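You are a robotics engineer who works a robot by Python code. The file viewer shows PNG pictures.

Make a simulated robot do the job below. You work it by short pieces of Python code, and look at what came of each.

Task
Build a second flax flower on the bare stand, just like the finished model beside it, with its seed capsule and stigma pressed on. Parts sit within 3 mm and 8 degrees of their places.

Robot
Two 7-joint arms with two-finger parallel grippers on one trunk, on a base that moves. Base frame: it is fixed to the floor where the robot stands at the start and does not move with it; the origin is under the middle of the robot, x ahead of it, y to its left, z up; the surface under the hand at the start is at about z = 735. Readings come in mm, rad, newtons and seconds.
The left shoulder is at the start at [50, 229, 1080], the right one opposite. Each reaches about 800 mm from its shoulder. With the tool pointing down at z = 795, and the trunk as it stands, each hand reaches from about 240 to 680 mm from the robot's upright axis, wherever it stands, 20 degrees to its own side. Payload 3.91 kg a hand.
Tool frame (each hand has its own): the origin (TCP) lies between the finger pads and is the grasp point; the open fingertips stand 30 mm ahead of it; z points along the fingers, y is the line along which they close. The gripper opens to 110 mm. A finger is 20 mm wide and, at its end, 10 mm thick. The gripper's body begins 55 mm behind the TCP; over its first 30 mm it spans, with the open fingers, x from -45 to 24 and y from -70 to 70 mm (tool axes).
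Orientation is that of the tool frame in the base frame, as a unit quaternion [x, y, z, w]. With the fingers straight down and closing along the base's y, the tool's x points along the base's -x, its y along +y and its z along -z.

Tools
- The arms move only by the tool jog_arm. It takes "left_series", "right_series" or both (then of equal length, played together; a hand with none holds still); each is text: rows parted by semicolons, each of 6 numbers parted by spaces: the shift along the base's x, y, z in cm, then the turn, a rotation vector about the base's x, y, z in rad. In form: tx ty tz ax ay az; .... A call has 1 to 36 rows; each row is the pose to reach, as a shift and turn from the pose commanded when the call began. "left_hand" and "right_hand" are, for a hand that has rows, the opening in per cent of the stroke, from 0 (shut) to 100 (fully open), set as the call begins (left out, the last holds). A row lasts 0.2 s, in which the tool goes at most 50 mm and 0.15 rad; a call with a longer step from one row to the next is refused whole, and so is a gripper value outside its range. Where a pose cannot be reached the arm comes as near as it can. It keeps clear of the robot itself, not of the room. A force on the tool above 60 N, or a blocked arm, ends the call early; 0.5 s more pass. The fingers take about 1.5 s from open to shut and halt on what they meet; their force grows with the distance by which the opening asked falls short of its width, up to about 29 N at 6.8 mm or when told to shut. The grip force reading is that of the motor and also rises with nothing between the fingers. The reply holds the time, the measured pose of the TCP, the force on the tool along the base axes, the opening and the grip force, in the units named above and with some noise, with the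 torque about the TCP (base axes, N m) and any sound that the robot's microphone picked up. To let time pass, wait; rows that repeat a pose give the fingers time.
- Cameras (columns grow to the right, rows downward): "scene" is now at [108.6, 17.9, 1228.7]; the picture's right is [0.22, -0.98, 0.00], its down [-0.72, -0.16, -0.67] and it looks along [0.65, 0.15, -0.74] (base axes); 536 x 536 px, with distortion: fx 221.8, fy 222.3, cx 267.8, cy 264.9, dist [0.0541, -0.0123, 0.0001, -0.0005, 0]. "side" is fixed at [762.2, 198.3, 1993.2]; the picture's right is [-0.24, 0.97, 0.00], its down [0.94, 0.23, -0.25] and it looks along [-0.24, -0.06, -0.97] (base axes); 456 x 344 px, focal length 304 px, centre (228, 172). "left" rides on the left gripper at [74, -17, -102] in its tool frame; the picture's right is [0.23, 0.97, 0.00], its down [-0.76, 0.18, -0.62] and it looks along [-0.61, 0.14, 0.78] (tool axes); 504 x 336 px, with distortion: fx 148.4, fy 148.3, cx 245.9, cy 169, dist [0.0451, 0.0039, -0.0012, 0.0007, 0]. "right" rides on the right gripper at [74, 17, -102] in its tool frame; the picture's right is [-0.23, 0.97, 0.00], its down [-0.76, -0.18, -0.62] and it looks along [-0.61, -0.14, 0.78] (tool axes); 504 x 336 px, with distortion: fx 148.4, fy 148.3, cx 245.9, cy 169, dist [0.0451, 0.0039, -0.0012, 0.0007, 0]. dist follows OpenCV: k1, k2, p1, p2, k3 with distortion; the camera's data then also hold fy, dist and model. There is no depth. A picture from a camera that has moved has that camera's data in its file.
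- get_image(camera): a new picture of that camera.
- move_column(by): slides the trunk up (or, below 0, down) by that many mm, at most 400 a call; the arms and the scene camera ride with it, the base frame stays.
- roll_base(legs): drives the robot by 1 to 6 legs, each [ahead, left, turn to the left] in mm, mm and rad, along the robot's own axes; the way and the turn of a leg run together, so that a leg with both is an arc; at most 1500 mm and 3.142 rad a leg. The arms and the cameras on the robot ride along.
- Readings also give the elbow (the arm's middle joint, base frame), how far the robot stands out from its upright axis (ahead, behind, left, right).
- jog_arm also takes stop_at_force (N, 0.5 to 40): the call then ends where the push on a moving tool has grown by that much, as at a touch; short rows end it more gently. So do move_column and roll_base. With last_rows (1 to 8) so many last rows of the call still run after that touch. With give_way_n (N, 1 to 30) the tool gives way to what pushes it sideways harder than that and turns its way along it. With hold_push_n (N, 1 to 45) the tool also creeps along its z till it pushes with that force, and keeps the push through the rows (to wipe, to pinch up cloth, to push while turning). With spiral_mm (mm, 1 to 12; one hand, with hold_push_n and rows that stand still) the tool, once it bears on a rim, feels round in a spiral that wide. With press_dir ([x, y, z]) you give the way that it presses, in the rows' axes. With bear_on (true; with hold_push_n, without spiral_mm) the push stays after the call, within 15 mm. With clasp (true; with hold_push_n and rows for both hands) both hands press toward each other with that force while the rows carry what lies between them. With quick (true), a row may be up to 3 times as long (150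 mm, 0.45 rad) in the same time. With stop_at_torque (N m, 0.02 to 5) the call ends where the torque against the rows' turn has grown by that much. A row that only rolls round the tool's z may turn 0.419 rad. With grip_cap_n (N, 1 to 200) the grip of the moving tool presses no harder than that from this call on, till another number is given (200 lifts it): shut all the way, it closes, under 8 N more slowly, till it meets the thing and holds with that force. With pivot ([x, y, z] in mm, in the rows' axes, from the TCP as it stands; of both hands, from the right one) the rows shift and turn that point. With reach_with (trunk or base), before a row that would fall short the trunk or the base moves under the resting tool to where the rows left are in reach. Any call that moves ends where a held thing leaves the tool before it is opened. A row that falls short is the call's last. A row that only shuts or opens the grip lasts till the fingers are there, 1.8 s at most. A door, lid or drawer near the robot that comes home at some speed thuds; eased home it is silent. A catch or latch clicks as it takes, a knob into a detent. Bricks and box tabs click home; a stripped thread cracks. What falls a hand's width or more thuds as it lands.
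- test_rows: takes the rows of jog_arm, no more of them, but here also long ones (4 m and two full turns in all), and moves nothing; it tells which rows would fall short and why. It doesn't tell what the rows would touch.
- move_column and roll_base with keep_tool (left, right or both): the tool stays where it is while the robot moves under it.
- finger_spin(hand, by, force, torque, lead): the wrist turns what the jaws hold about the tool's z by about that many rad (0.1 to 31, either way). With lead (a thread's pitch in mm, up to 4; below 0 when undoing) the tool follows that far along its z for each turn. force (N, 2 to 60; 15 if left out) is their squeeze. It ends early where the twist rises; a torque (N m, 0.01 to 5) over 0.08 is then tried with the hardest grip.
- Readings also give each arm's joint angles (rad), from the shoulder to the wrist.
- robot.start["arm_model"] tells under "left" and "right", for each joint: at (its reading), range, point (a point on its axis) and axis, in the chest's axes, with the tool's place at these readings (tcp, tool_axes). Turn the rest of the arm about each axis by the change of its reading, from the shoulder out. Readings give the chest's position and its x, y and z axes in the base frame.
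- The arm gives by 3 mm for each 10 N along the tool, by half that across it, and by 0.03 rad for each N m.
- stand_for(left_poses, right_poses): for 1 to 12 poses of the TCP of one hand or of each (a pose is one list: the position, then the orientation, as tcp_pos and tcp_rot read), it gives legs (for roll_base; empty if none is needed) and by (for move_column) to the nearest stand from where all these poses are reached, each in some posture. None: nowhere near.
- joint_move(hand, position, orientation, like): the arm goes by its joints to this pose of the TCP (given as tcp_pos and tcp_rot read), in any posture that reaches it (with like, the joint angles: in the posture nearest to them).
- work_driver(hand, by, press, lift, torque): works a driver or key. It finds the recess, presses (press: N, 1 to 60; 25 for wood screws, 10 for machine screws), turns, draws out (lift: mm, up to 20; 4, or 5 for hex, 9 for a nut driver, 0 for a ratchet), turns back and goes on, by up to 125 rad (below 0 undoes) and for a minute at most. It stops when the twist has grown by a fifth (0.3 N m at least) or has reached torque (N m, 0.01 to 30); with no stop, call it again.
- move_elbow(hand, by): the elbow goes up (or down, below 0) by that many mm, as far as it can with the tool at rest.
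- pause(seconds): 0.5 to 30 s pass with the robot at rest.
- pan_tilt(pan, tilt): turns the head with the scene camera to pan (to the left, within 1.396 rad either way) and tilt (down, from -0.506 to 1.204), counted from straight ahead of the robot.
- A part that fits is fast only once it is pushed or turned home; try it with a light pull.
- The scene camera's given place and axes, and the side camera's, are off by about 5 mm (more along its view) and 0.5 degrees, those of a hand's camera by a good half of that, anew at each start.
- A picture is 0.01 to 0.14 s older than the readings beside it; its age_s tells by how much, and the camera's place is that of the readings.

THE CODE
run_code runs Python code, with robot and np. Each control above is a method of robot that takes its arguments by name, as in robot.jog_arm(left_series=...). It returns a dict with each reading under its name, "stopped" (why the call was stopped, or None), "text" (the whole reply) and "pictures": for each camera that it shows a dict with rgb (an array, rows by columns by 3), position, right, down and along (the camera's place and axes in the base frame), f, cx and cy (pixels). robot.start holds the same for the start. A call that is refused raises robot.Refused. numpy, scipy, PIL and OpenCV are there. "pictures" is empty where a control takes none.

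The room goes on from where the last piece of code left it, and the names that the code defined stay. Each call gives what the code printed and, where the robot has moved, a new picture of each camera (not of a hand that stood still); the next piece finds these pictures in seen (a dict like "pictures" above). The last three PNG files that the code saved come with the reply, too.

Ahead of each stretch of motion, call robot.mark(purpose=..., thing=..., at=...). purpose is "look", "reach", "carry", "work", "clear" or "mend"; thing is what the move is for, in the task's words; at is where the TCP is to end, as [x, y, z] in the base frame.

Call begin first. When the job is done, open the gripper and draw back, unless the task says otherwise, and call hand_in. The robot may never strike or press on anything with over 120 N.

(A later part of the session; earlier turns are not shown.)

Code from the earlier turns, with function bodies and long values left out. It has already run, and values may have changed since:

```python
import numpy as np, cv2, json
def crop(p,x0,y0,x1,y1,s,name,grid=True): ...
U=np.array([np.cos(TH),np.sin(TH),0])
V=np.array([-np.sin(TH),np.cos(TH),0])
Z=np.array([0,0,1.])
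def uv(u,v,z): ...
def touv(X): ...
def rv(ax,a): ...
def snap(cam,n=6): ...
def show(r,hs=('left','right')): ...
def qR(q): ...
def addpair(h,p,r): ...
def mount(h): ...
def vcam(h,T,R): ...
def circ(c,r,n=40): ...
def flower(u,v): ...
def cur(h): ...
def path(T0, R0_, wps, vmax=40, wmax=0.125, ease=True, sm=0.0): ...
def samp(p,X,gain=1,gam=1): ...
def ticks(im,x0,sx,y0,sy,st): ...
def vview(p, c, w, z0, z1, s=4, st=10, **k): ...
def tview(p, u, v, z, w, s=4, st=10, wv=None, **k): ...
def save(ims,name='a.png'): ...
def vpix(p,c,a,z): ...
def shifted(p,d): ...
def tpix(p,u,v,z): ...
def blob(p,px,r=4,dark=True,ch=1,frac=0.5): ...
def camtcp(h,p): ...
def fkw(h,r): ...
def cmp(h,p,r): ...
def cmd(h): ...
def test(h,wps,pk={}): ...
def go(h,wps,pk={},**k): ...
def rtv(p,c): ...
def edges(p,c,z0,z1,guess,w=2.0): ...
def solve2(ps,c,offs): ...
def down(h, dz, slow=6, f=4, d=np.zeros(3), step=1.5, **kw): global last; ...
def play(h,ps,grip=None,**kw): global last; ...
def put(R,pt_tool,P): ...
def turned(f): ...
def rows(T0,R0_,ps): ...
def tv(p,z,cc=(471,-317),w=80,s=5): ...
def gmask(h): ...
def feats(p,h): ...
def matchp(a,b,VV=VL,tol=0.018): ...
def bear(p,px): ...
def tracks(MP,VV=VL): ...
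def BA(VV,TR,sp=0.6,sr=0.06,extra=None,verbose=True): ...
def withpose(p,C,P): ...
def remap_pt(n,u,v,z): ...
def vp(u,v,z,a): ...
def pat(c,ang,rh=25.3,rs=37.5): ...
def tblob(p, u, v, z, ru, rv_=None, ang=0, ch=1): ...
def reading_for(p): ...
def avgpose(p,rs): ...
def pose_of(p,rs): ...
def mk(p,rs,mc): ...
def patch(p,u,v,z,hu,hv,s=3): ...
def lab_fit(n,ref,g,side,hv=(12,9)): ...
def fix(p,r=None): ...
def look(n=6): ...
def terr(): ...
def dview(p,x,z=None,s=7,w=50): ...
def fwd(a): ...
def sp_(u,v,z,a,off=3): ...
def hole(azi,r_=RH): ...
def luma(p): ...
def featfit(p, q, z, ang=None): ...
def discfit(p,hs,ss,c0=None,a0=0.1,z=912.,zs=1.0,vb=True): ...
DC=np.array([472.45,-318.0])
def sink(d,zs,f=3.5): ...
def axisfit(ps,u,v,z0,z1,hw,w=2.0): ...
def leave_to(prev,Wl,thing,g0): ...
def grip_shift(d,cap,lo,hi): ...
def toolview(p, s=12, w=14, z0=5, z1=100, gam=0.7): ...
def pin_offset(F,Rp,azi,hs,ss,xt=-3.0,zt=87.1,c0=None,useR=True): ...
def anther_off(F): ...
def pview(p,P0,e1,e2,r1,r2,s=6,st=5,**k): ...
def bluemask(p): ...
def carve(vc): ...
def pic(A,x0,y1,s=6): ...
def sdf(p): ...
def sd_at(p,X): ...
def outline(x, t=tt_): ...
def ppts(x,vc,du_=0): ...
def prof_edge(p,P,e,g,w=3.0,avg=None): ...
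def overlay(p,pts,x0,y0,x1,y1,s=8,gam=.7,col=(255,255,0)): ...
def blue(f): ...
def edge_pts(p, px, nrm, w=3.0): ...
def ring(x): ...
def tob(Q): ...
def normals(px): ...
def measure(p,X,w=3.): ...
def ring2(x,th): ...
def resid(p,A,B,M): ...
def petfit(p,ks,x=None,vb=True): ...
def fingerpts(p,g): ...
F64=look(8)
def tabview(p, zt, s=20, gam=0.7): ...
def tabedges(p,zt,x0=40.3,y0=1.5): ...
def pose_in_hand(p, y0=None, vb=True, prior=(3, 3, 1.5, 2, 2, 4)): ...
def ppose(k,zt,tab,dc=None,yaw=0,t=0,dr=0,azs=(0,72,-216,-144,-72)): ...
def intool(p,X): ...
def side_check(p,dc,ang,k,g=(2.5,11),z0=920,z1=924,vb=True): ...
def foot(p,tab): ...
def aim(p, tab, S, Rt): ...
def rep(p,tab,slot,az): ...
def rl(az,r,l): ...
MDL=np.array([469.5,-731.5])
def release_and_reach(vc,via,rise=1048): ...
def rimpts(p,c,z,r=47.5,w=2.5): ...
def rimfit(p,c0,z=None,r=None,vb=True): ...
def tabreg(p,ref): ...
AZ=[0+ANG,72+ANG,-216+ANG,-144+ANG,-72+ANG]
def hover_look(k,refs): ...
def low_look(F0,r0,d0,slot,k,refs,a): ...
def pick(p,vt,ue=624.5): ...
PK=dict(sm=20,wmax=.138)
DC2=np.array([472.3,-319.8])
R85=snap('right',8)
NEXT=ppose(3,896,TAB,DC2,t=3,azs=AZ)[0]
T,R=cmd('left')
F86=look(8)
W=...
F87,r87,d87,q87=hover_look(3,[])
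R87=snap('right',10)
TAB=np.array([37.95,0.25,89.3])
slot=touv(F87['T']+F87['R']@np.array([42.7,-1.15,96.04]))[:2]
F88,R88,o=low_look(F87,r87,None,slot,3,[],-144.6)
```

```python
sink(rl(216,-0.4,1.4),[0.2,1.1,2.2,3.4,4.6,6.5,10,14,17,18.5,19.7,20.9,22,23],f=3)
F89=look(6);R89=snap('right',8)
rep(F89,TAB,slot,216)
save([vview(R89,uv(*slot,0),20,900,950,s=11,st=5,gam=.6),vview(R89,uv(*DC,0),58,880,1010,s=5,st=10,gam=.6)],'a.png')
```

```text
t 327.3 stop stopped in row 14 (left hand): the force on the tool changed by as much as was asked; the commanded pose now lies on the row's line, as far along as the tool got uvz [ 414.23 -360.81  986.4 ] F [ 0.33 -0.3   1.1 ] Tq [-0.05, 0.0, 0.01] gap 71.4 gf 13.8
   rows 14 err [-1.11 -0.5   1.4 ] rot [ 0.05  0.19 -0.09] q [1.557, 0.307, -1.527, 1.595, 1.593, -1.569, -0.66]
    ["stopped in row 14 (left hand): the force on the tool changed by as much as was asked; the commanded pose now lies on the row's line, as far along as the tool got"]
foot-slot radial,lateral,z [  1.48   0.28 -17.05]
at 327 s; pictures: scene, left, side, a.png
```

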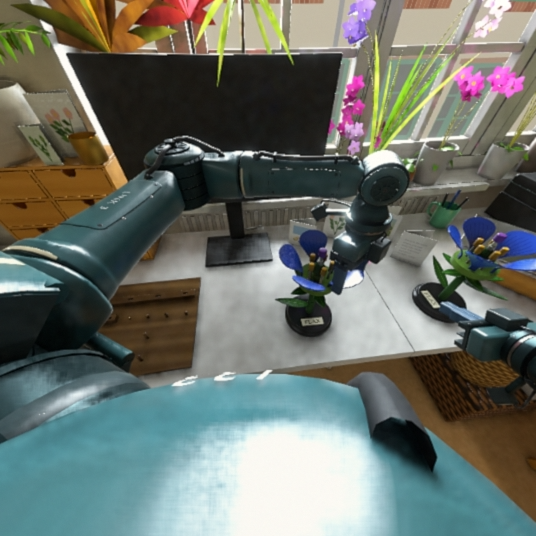

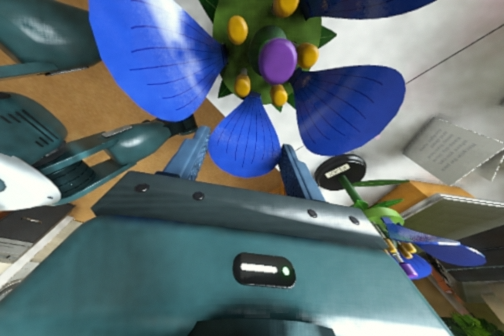

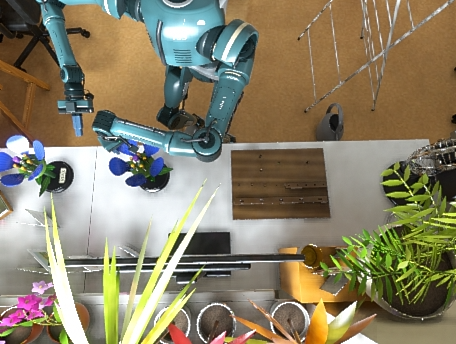

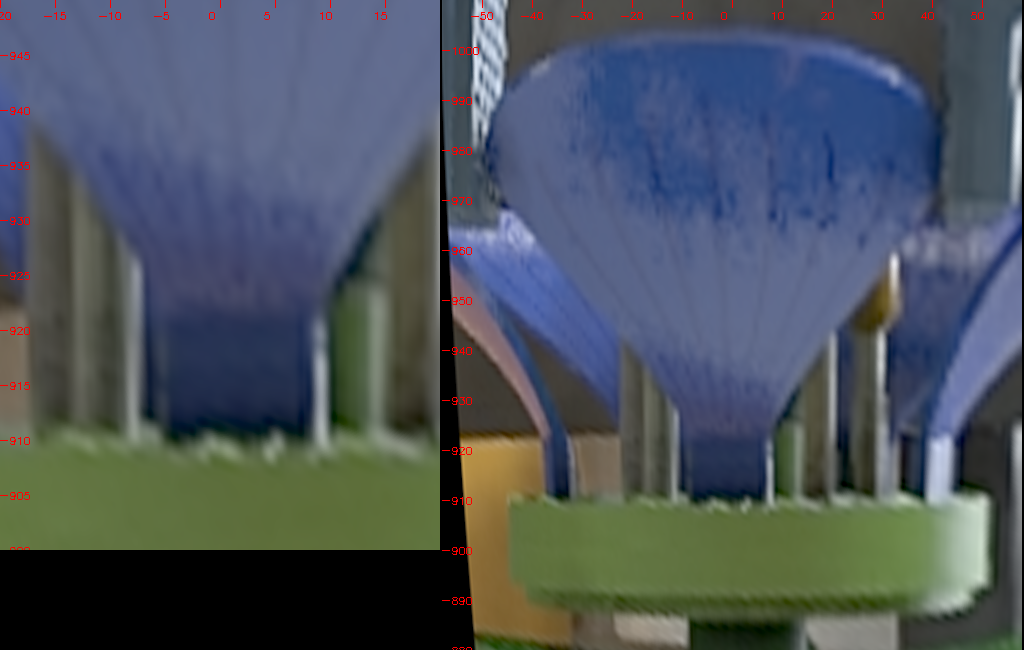

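```python
T,R=cmd('left');W=[(T+(1060-T[2])*Z,R),vp(440,-335,1120,-140),vp(505,-265,1145,-122)]
tt=test('left',W,dict(sm=14));assert 'every row' in tt,tt
robot.mark(purpose="clear",thing="petal",at=list(W[-1][0]))
go('left',[],grip=80,hold=1,quiet=True)
go('left',W,pk=dict(sm=14))
F90=look(10);R90=snap('right',10);S90=snap('scene',10);D90=snap('side',10)
save([tview(F90,DC[0],DC[1],950,125,s=4,st=20,gam=.7)],'a.png')
save([vview(R90,uv(*DC,0),110,735,1015,s=3.5,st=10,gam=.6),vview(R90,uv(*MDL,0),110,735,1015,s=3.5,st=10,gam=.6)],'b.png')
crop(S90,255,205,536,350,5,'c.png')
```

```text
t 328.0 stop None uvz [ 415.87 -361.25  987.8 ] F [ 0.3  -0.81 -0.1 ] Tq [-0.03, 0.02, 0.0] gap 80.2 gf 0.1
    ["left joints allow a turn about the tool's z of: [2.269, -3.665]"]
t 330.0 stop None uvz [ 506.79 -264.58 1146.2 ] F [0.  0.  0.1] Tq [-0.02, -0.03, 0.0] gap 80.2 gf 0.0
   rows 8 err [1.79 0.42 1.2 ] rot [-0.48  0.07 -0.09] q [1.92, 0.574, -1.529, 1.545, 1.868, -1.801, -0.541] chest z 1168.1
    ["left joints allow a turn about the tool's z of: [2.443, -3.665]"]
at 330 s; pictures: scene, left, side, a.png, b.png, c.png
```

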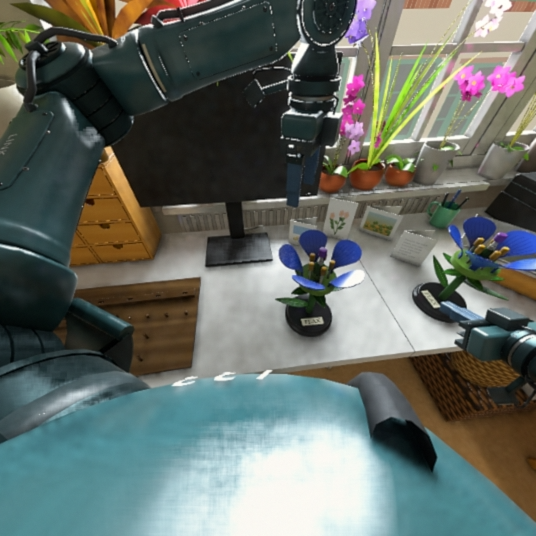

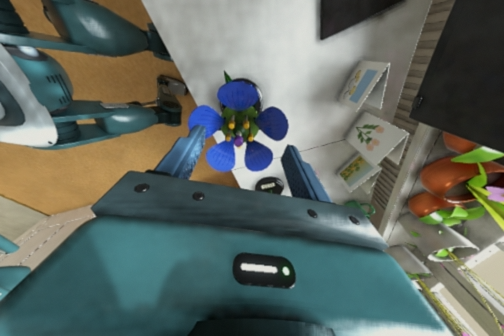

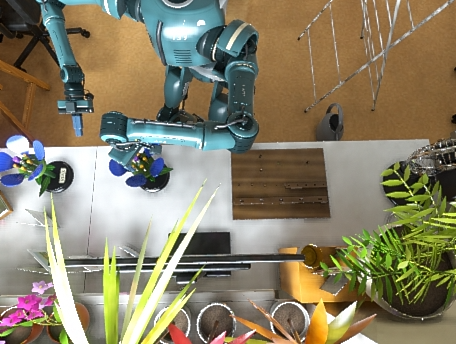

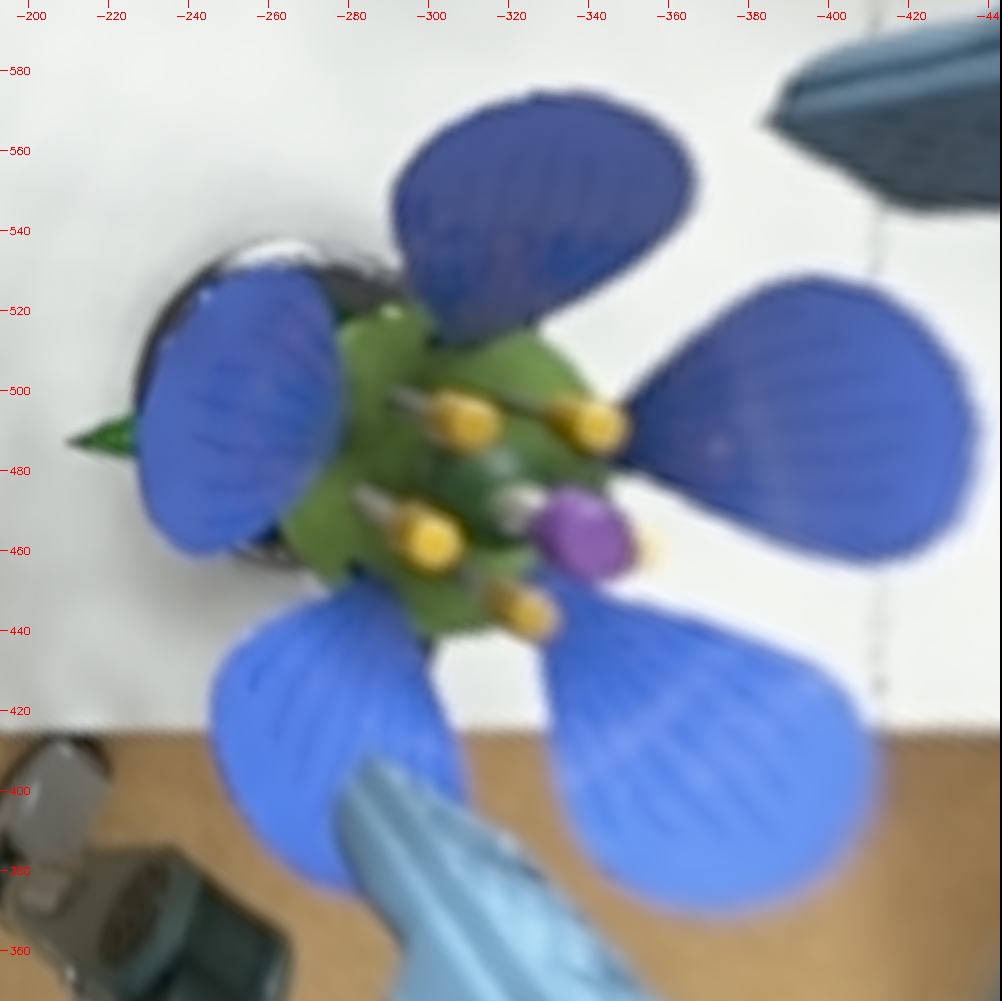

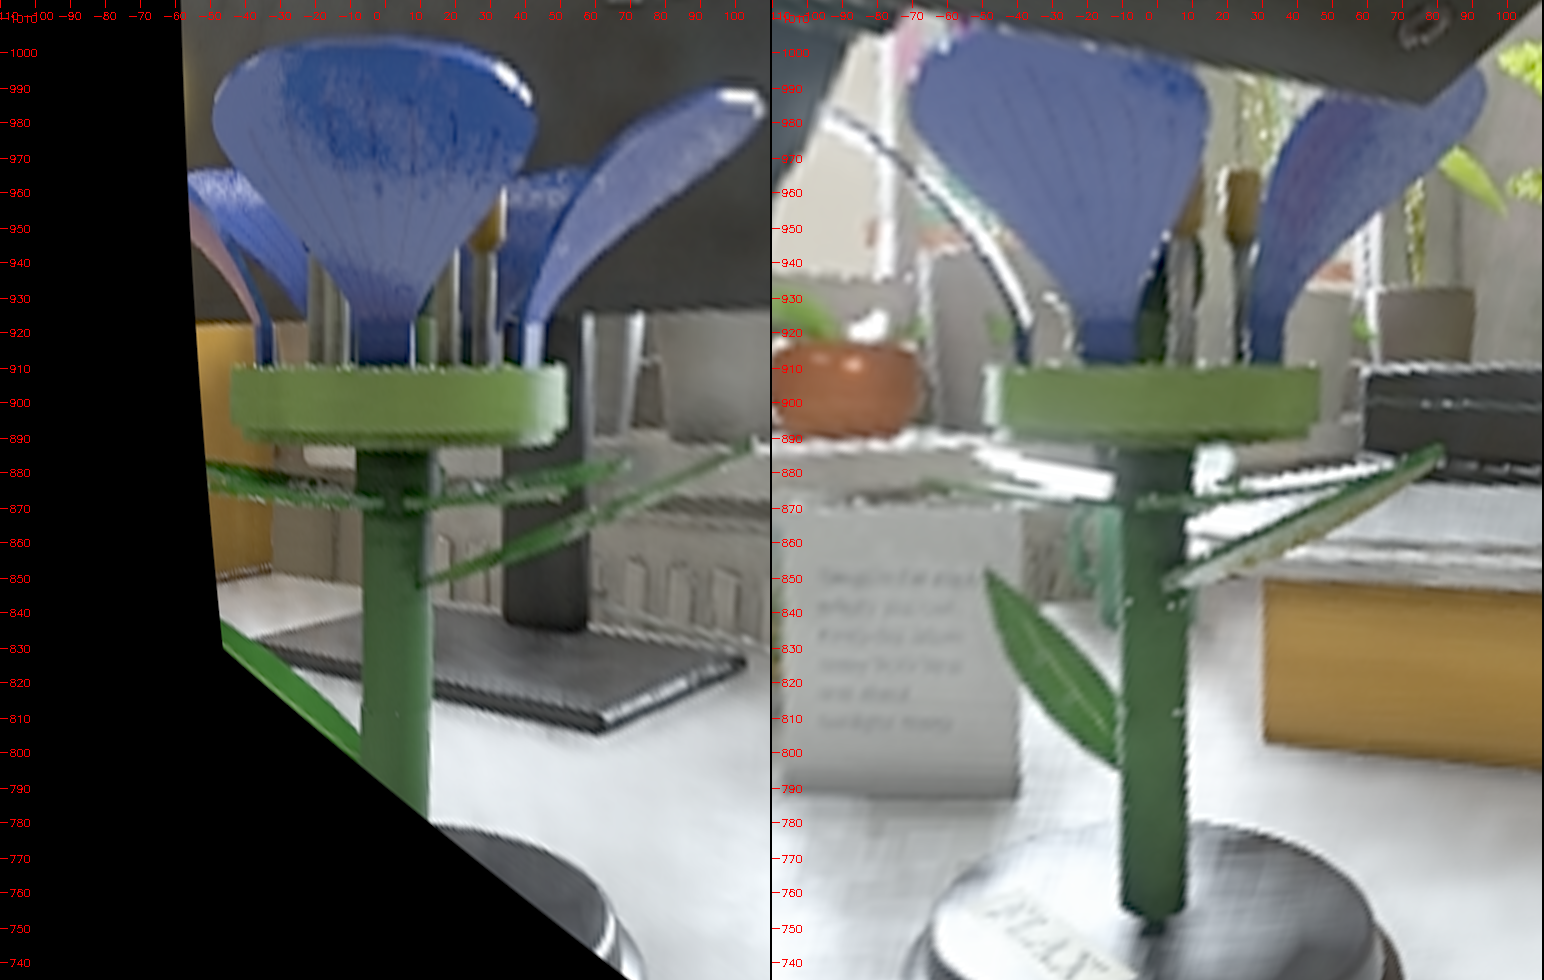

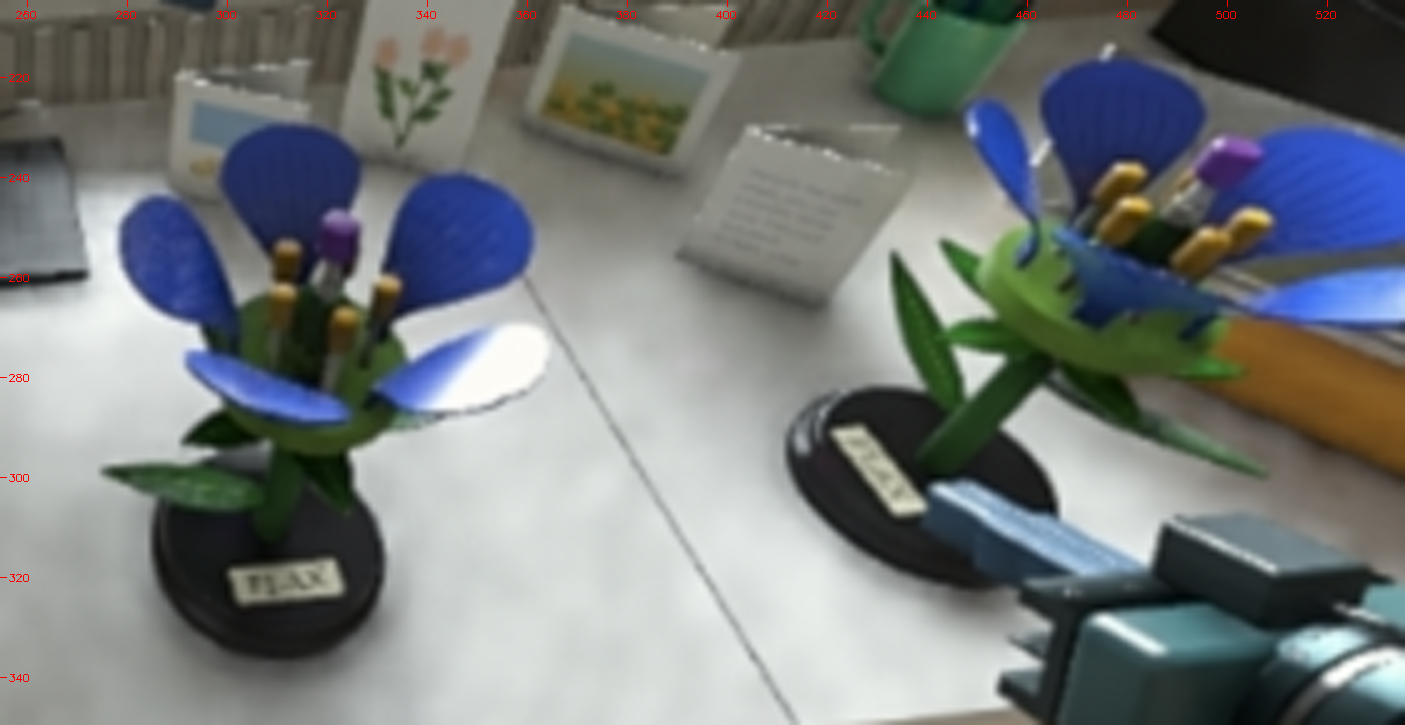

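```python
TL,RL=cmd('left');TR,RR=cur('right')
pl=path(TL,RL,[vp(510,-60,1110,-100)]);n=len(pl)
s_=np.array([np.linalg.norm(p[0]-TL) for p in pl]);s_/=s_[-1]
pr=[(TR+s*(-55*U+25*Z),RR) for s in s_]
a=dict(left_series=rows(TL,RL,pl),right_series=rows(TR,RR,pr))
t=robot.test_rows(**a)['text'];print(t)
assert 'fall' not in t and 'short' not in t
robot.mark(purpose="clear",thing="flax flower",at=list(pl[-1][0]))
last=robot.jog_arm(**a,left_hand=100,right_hand=100)
print(last['text'])
F91=look(10);R91=snap('right',10);S91=snap('scene',10);D91=snap('side',10)
save([vview(R91,uv(*DC,0),115,735,1015,s=3.5,st=10,gam=.6),vview(R91,uv(*MDL,0),115,735,1015,s=3.5,st=10,gam=.6)],'a.png')
crop(D91,0,120,200,215,7,'b.png')
crop(S91,255,205,536,350,5,'c.png')
```

```text
every row is in reach
clock: 331.9
left_tcp_pos: [507.3, 74.6, 1109.9]
left_tcp_rot: [0.676, 0.737, 0.002, 0.0]
left_contact_force: [-0.3, -0.2, 0.4]
left_ft_torque: [0.0, -0.01, 0.02]
left_finger_gap: 109.9
left_grasp_force: 0.0
left_joint angles: [1.925, 1.248, -1.524, 2.042, 1.85, -1.859, -0.332]
left_elbow: [372.2, 329.6, 1208.1]
right_tcp_pos: [410.4, -469.4, 953.5]
right_tcp_rot: [-0.109, 0.851, 0.069, 0.51]
right_contact_force: [0.7, 0.3, 0.2]
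right_ft_torque: [0.02, 0.01, -0.04]
right_finger_gap: 110.0
right_grasp_force: 0.1
right_joint angles: [0.744, 1.41, -1.182, 2.264, -2.749, 0.37, -2.224]
right_elbow: [-9.8, -650.6, 1123.1]
left joints allow a turn about the tool's z of: [2.618, -3.316]
right joints allow a turn about the tool's z of: [6.283, -0.873]
trunk travel left (down, up): [-389.0, 114.0]
robot x, y, heading: [61.6, -113.9, -0.316]
stands out: [503.0, 295.0, 580.0, 597.0]
chest position: [62.3, -112.3, 1168.5]
chest axes: [[0.9504, -0.311, 0.0], [0.311, 0.9504, 0.0001], [0.0, -0.0001, 1.0]]
head pan, tilt: [0.449, 0.798]
at 332 s; pictures: scene, right, left, side, a.png, b.png, c.png
```

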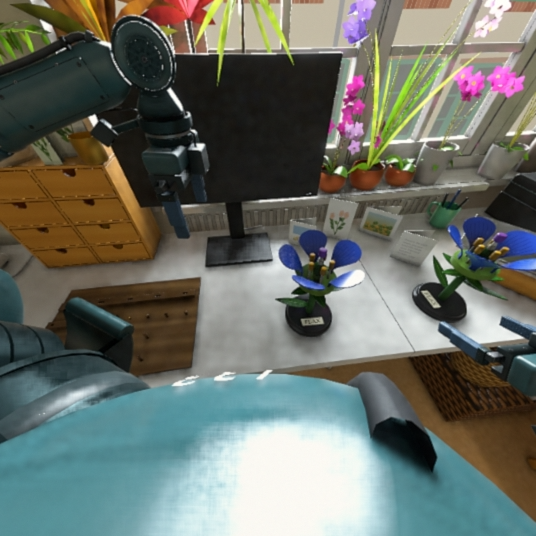

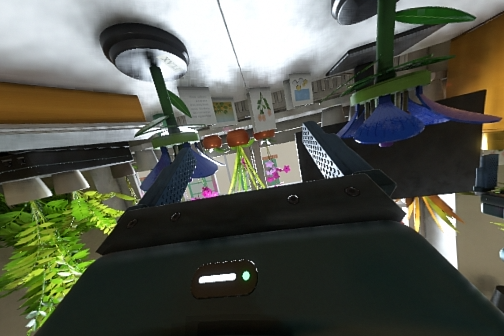

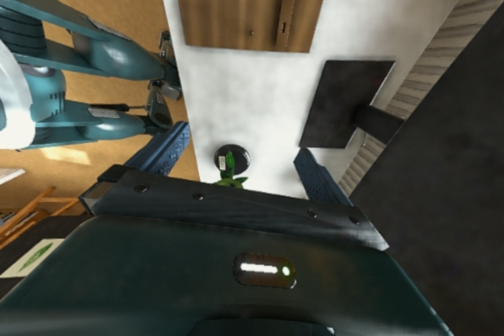

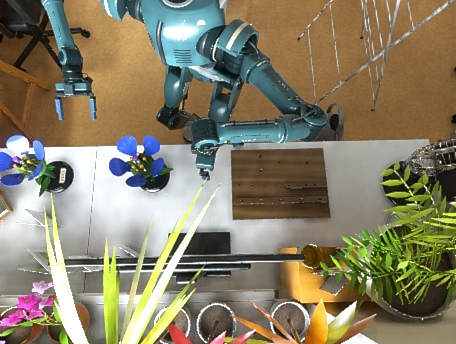

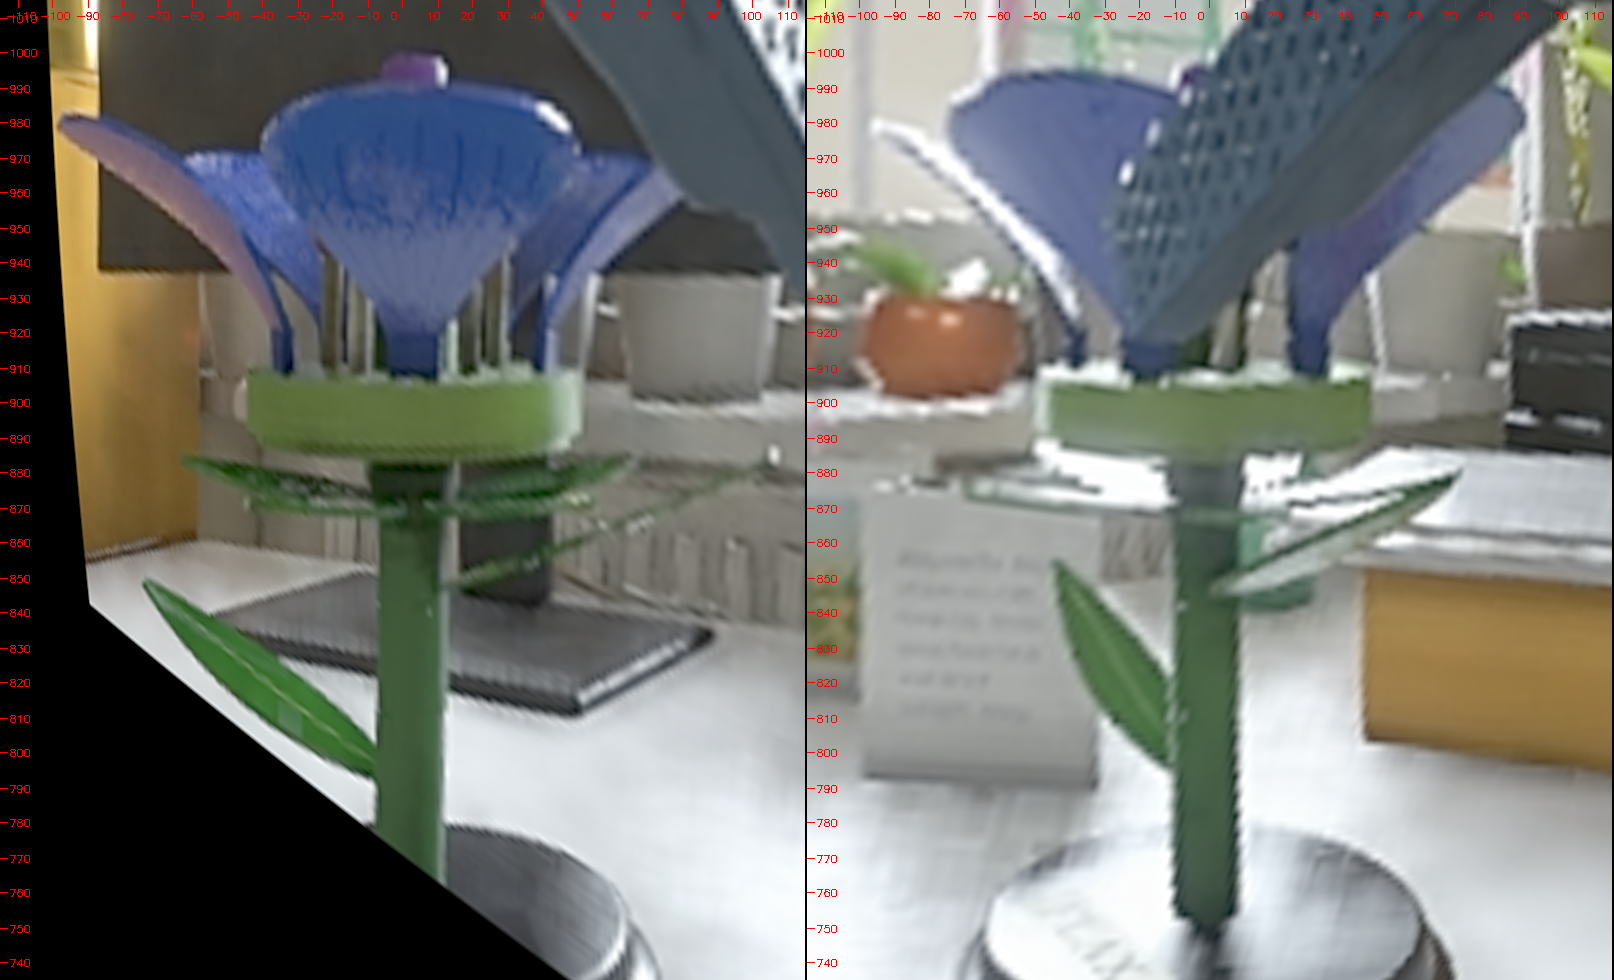

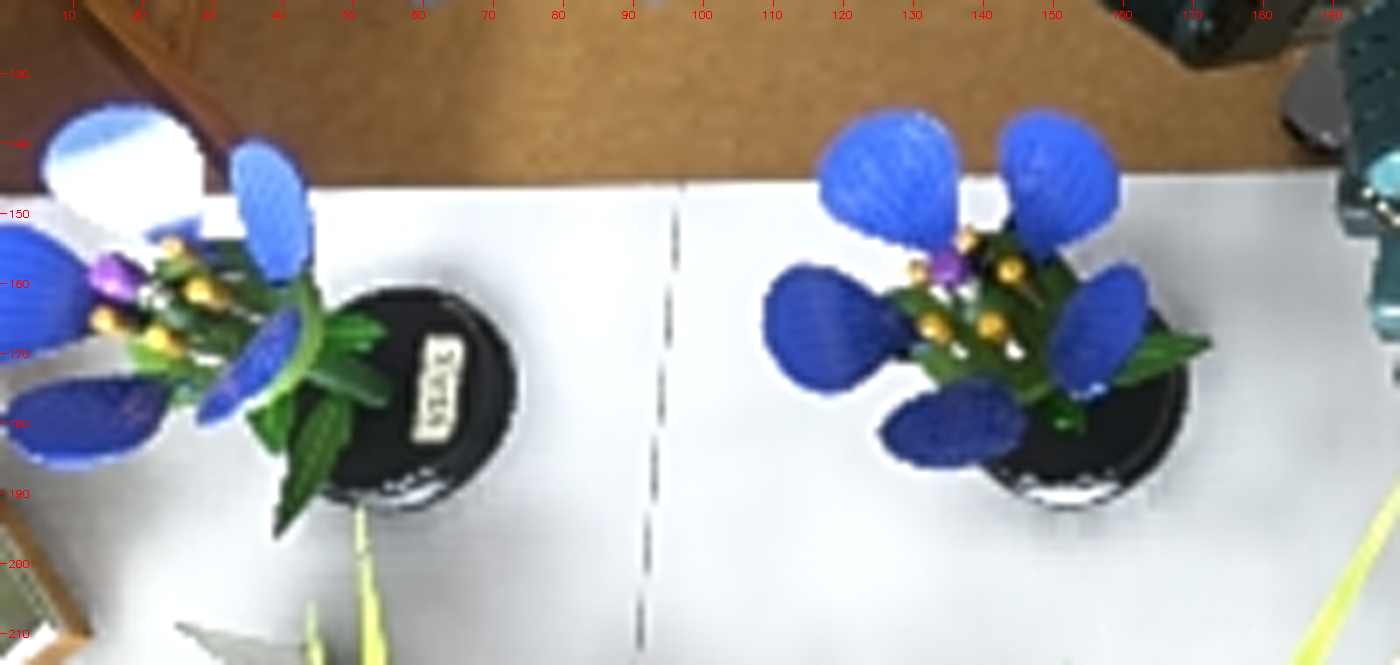

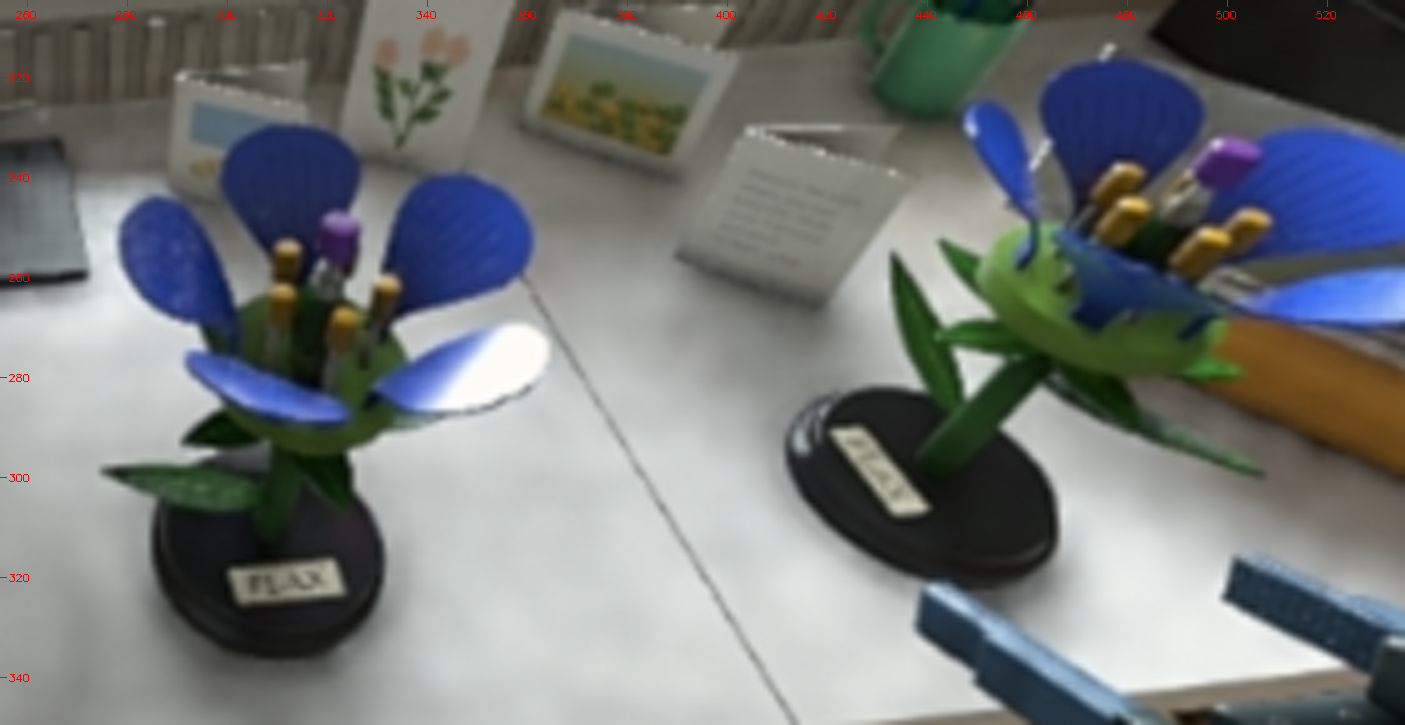

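Request:
hand_in()

```text
Handed in.
```

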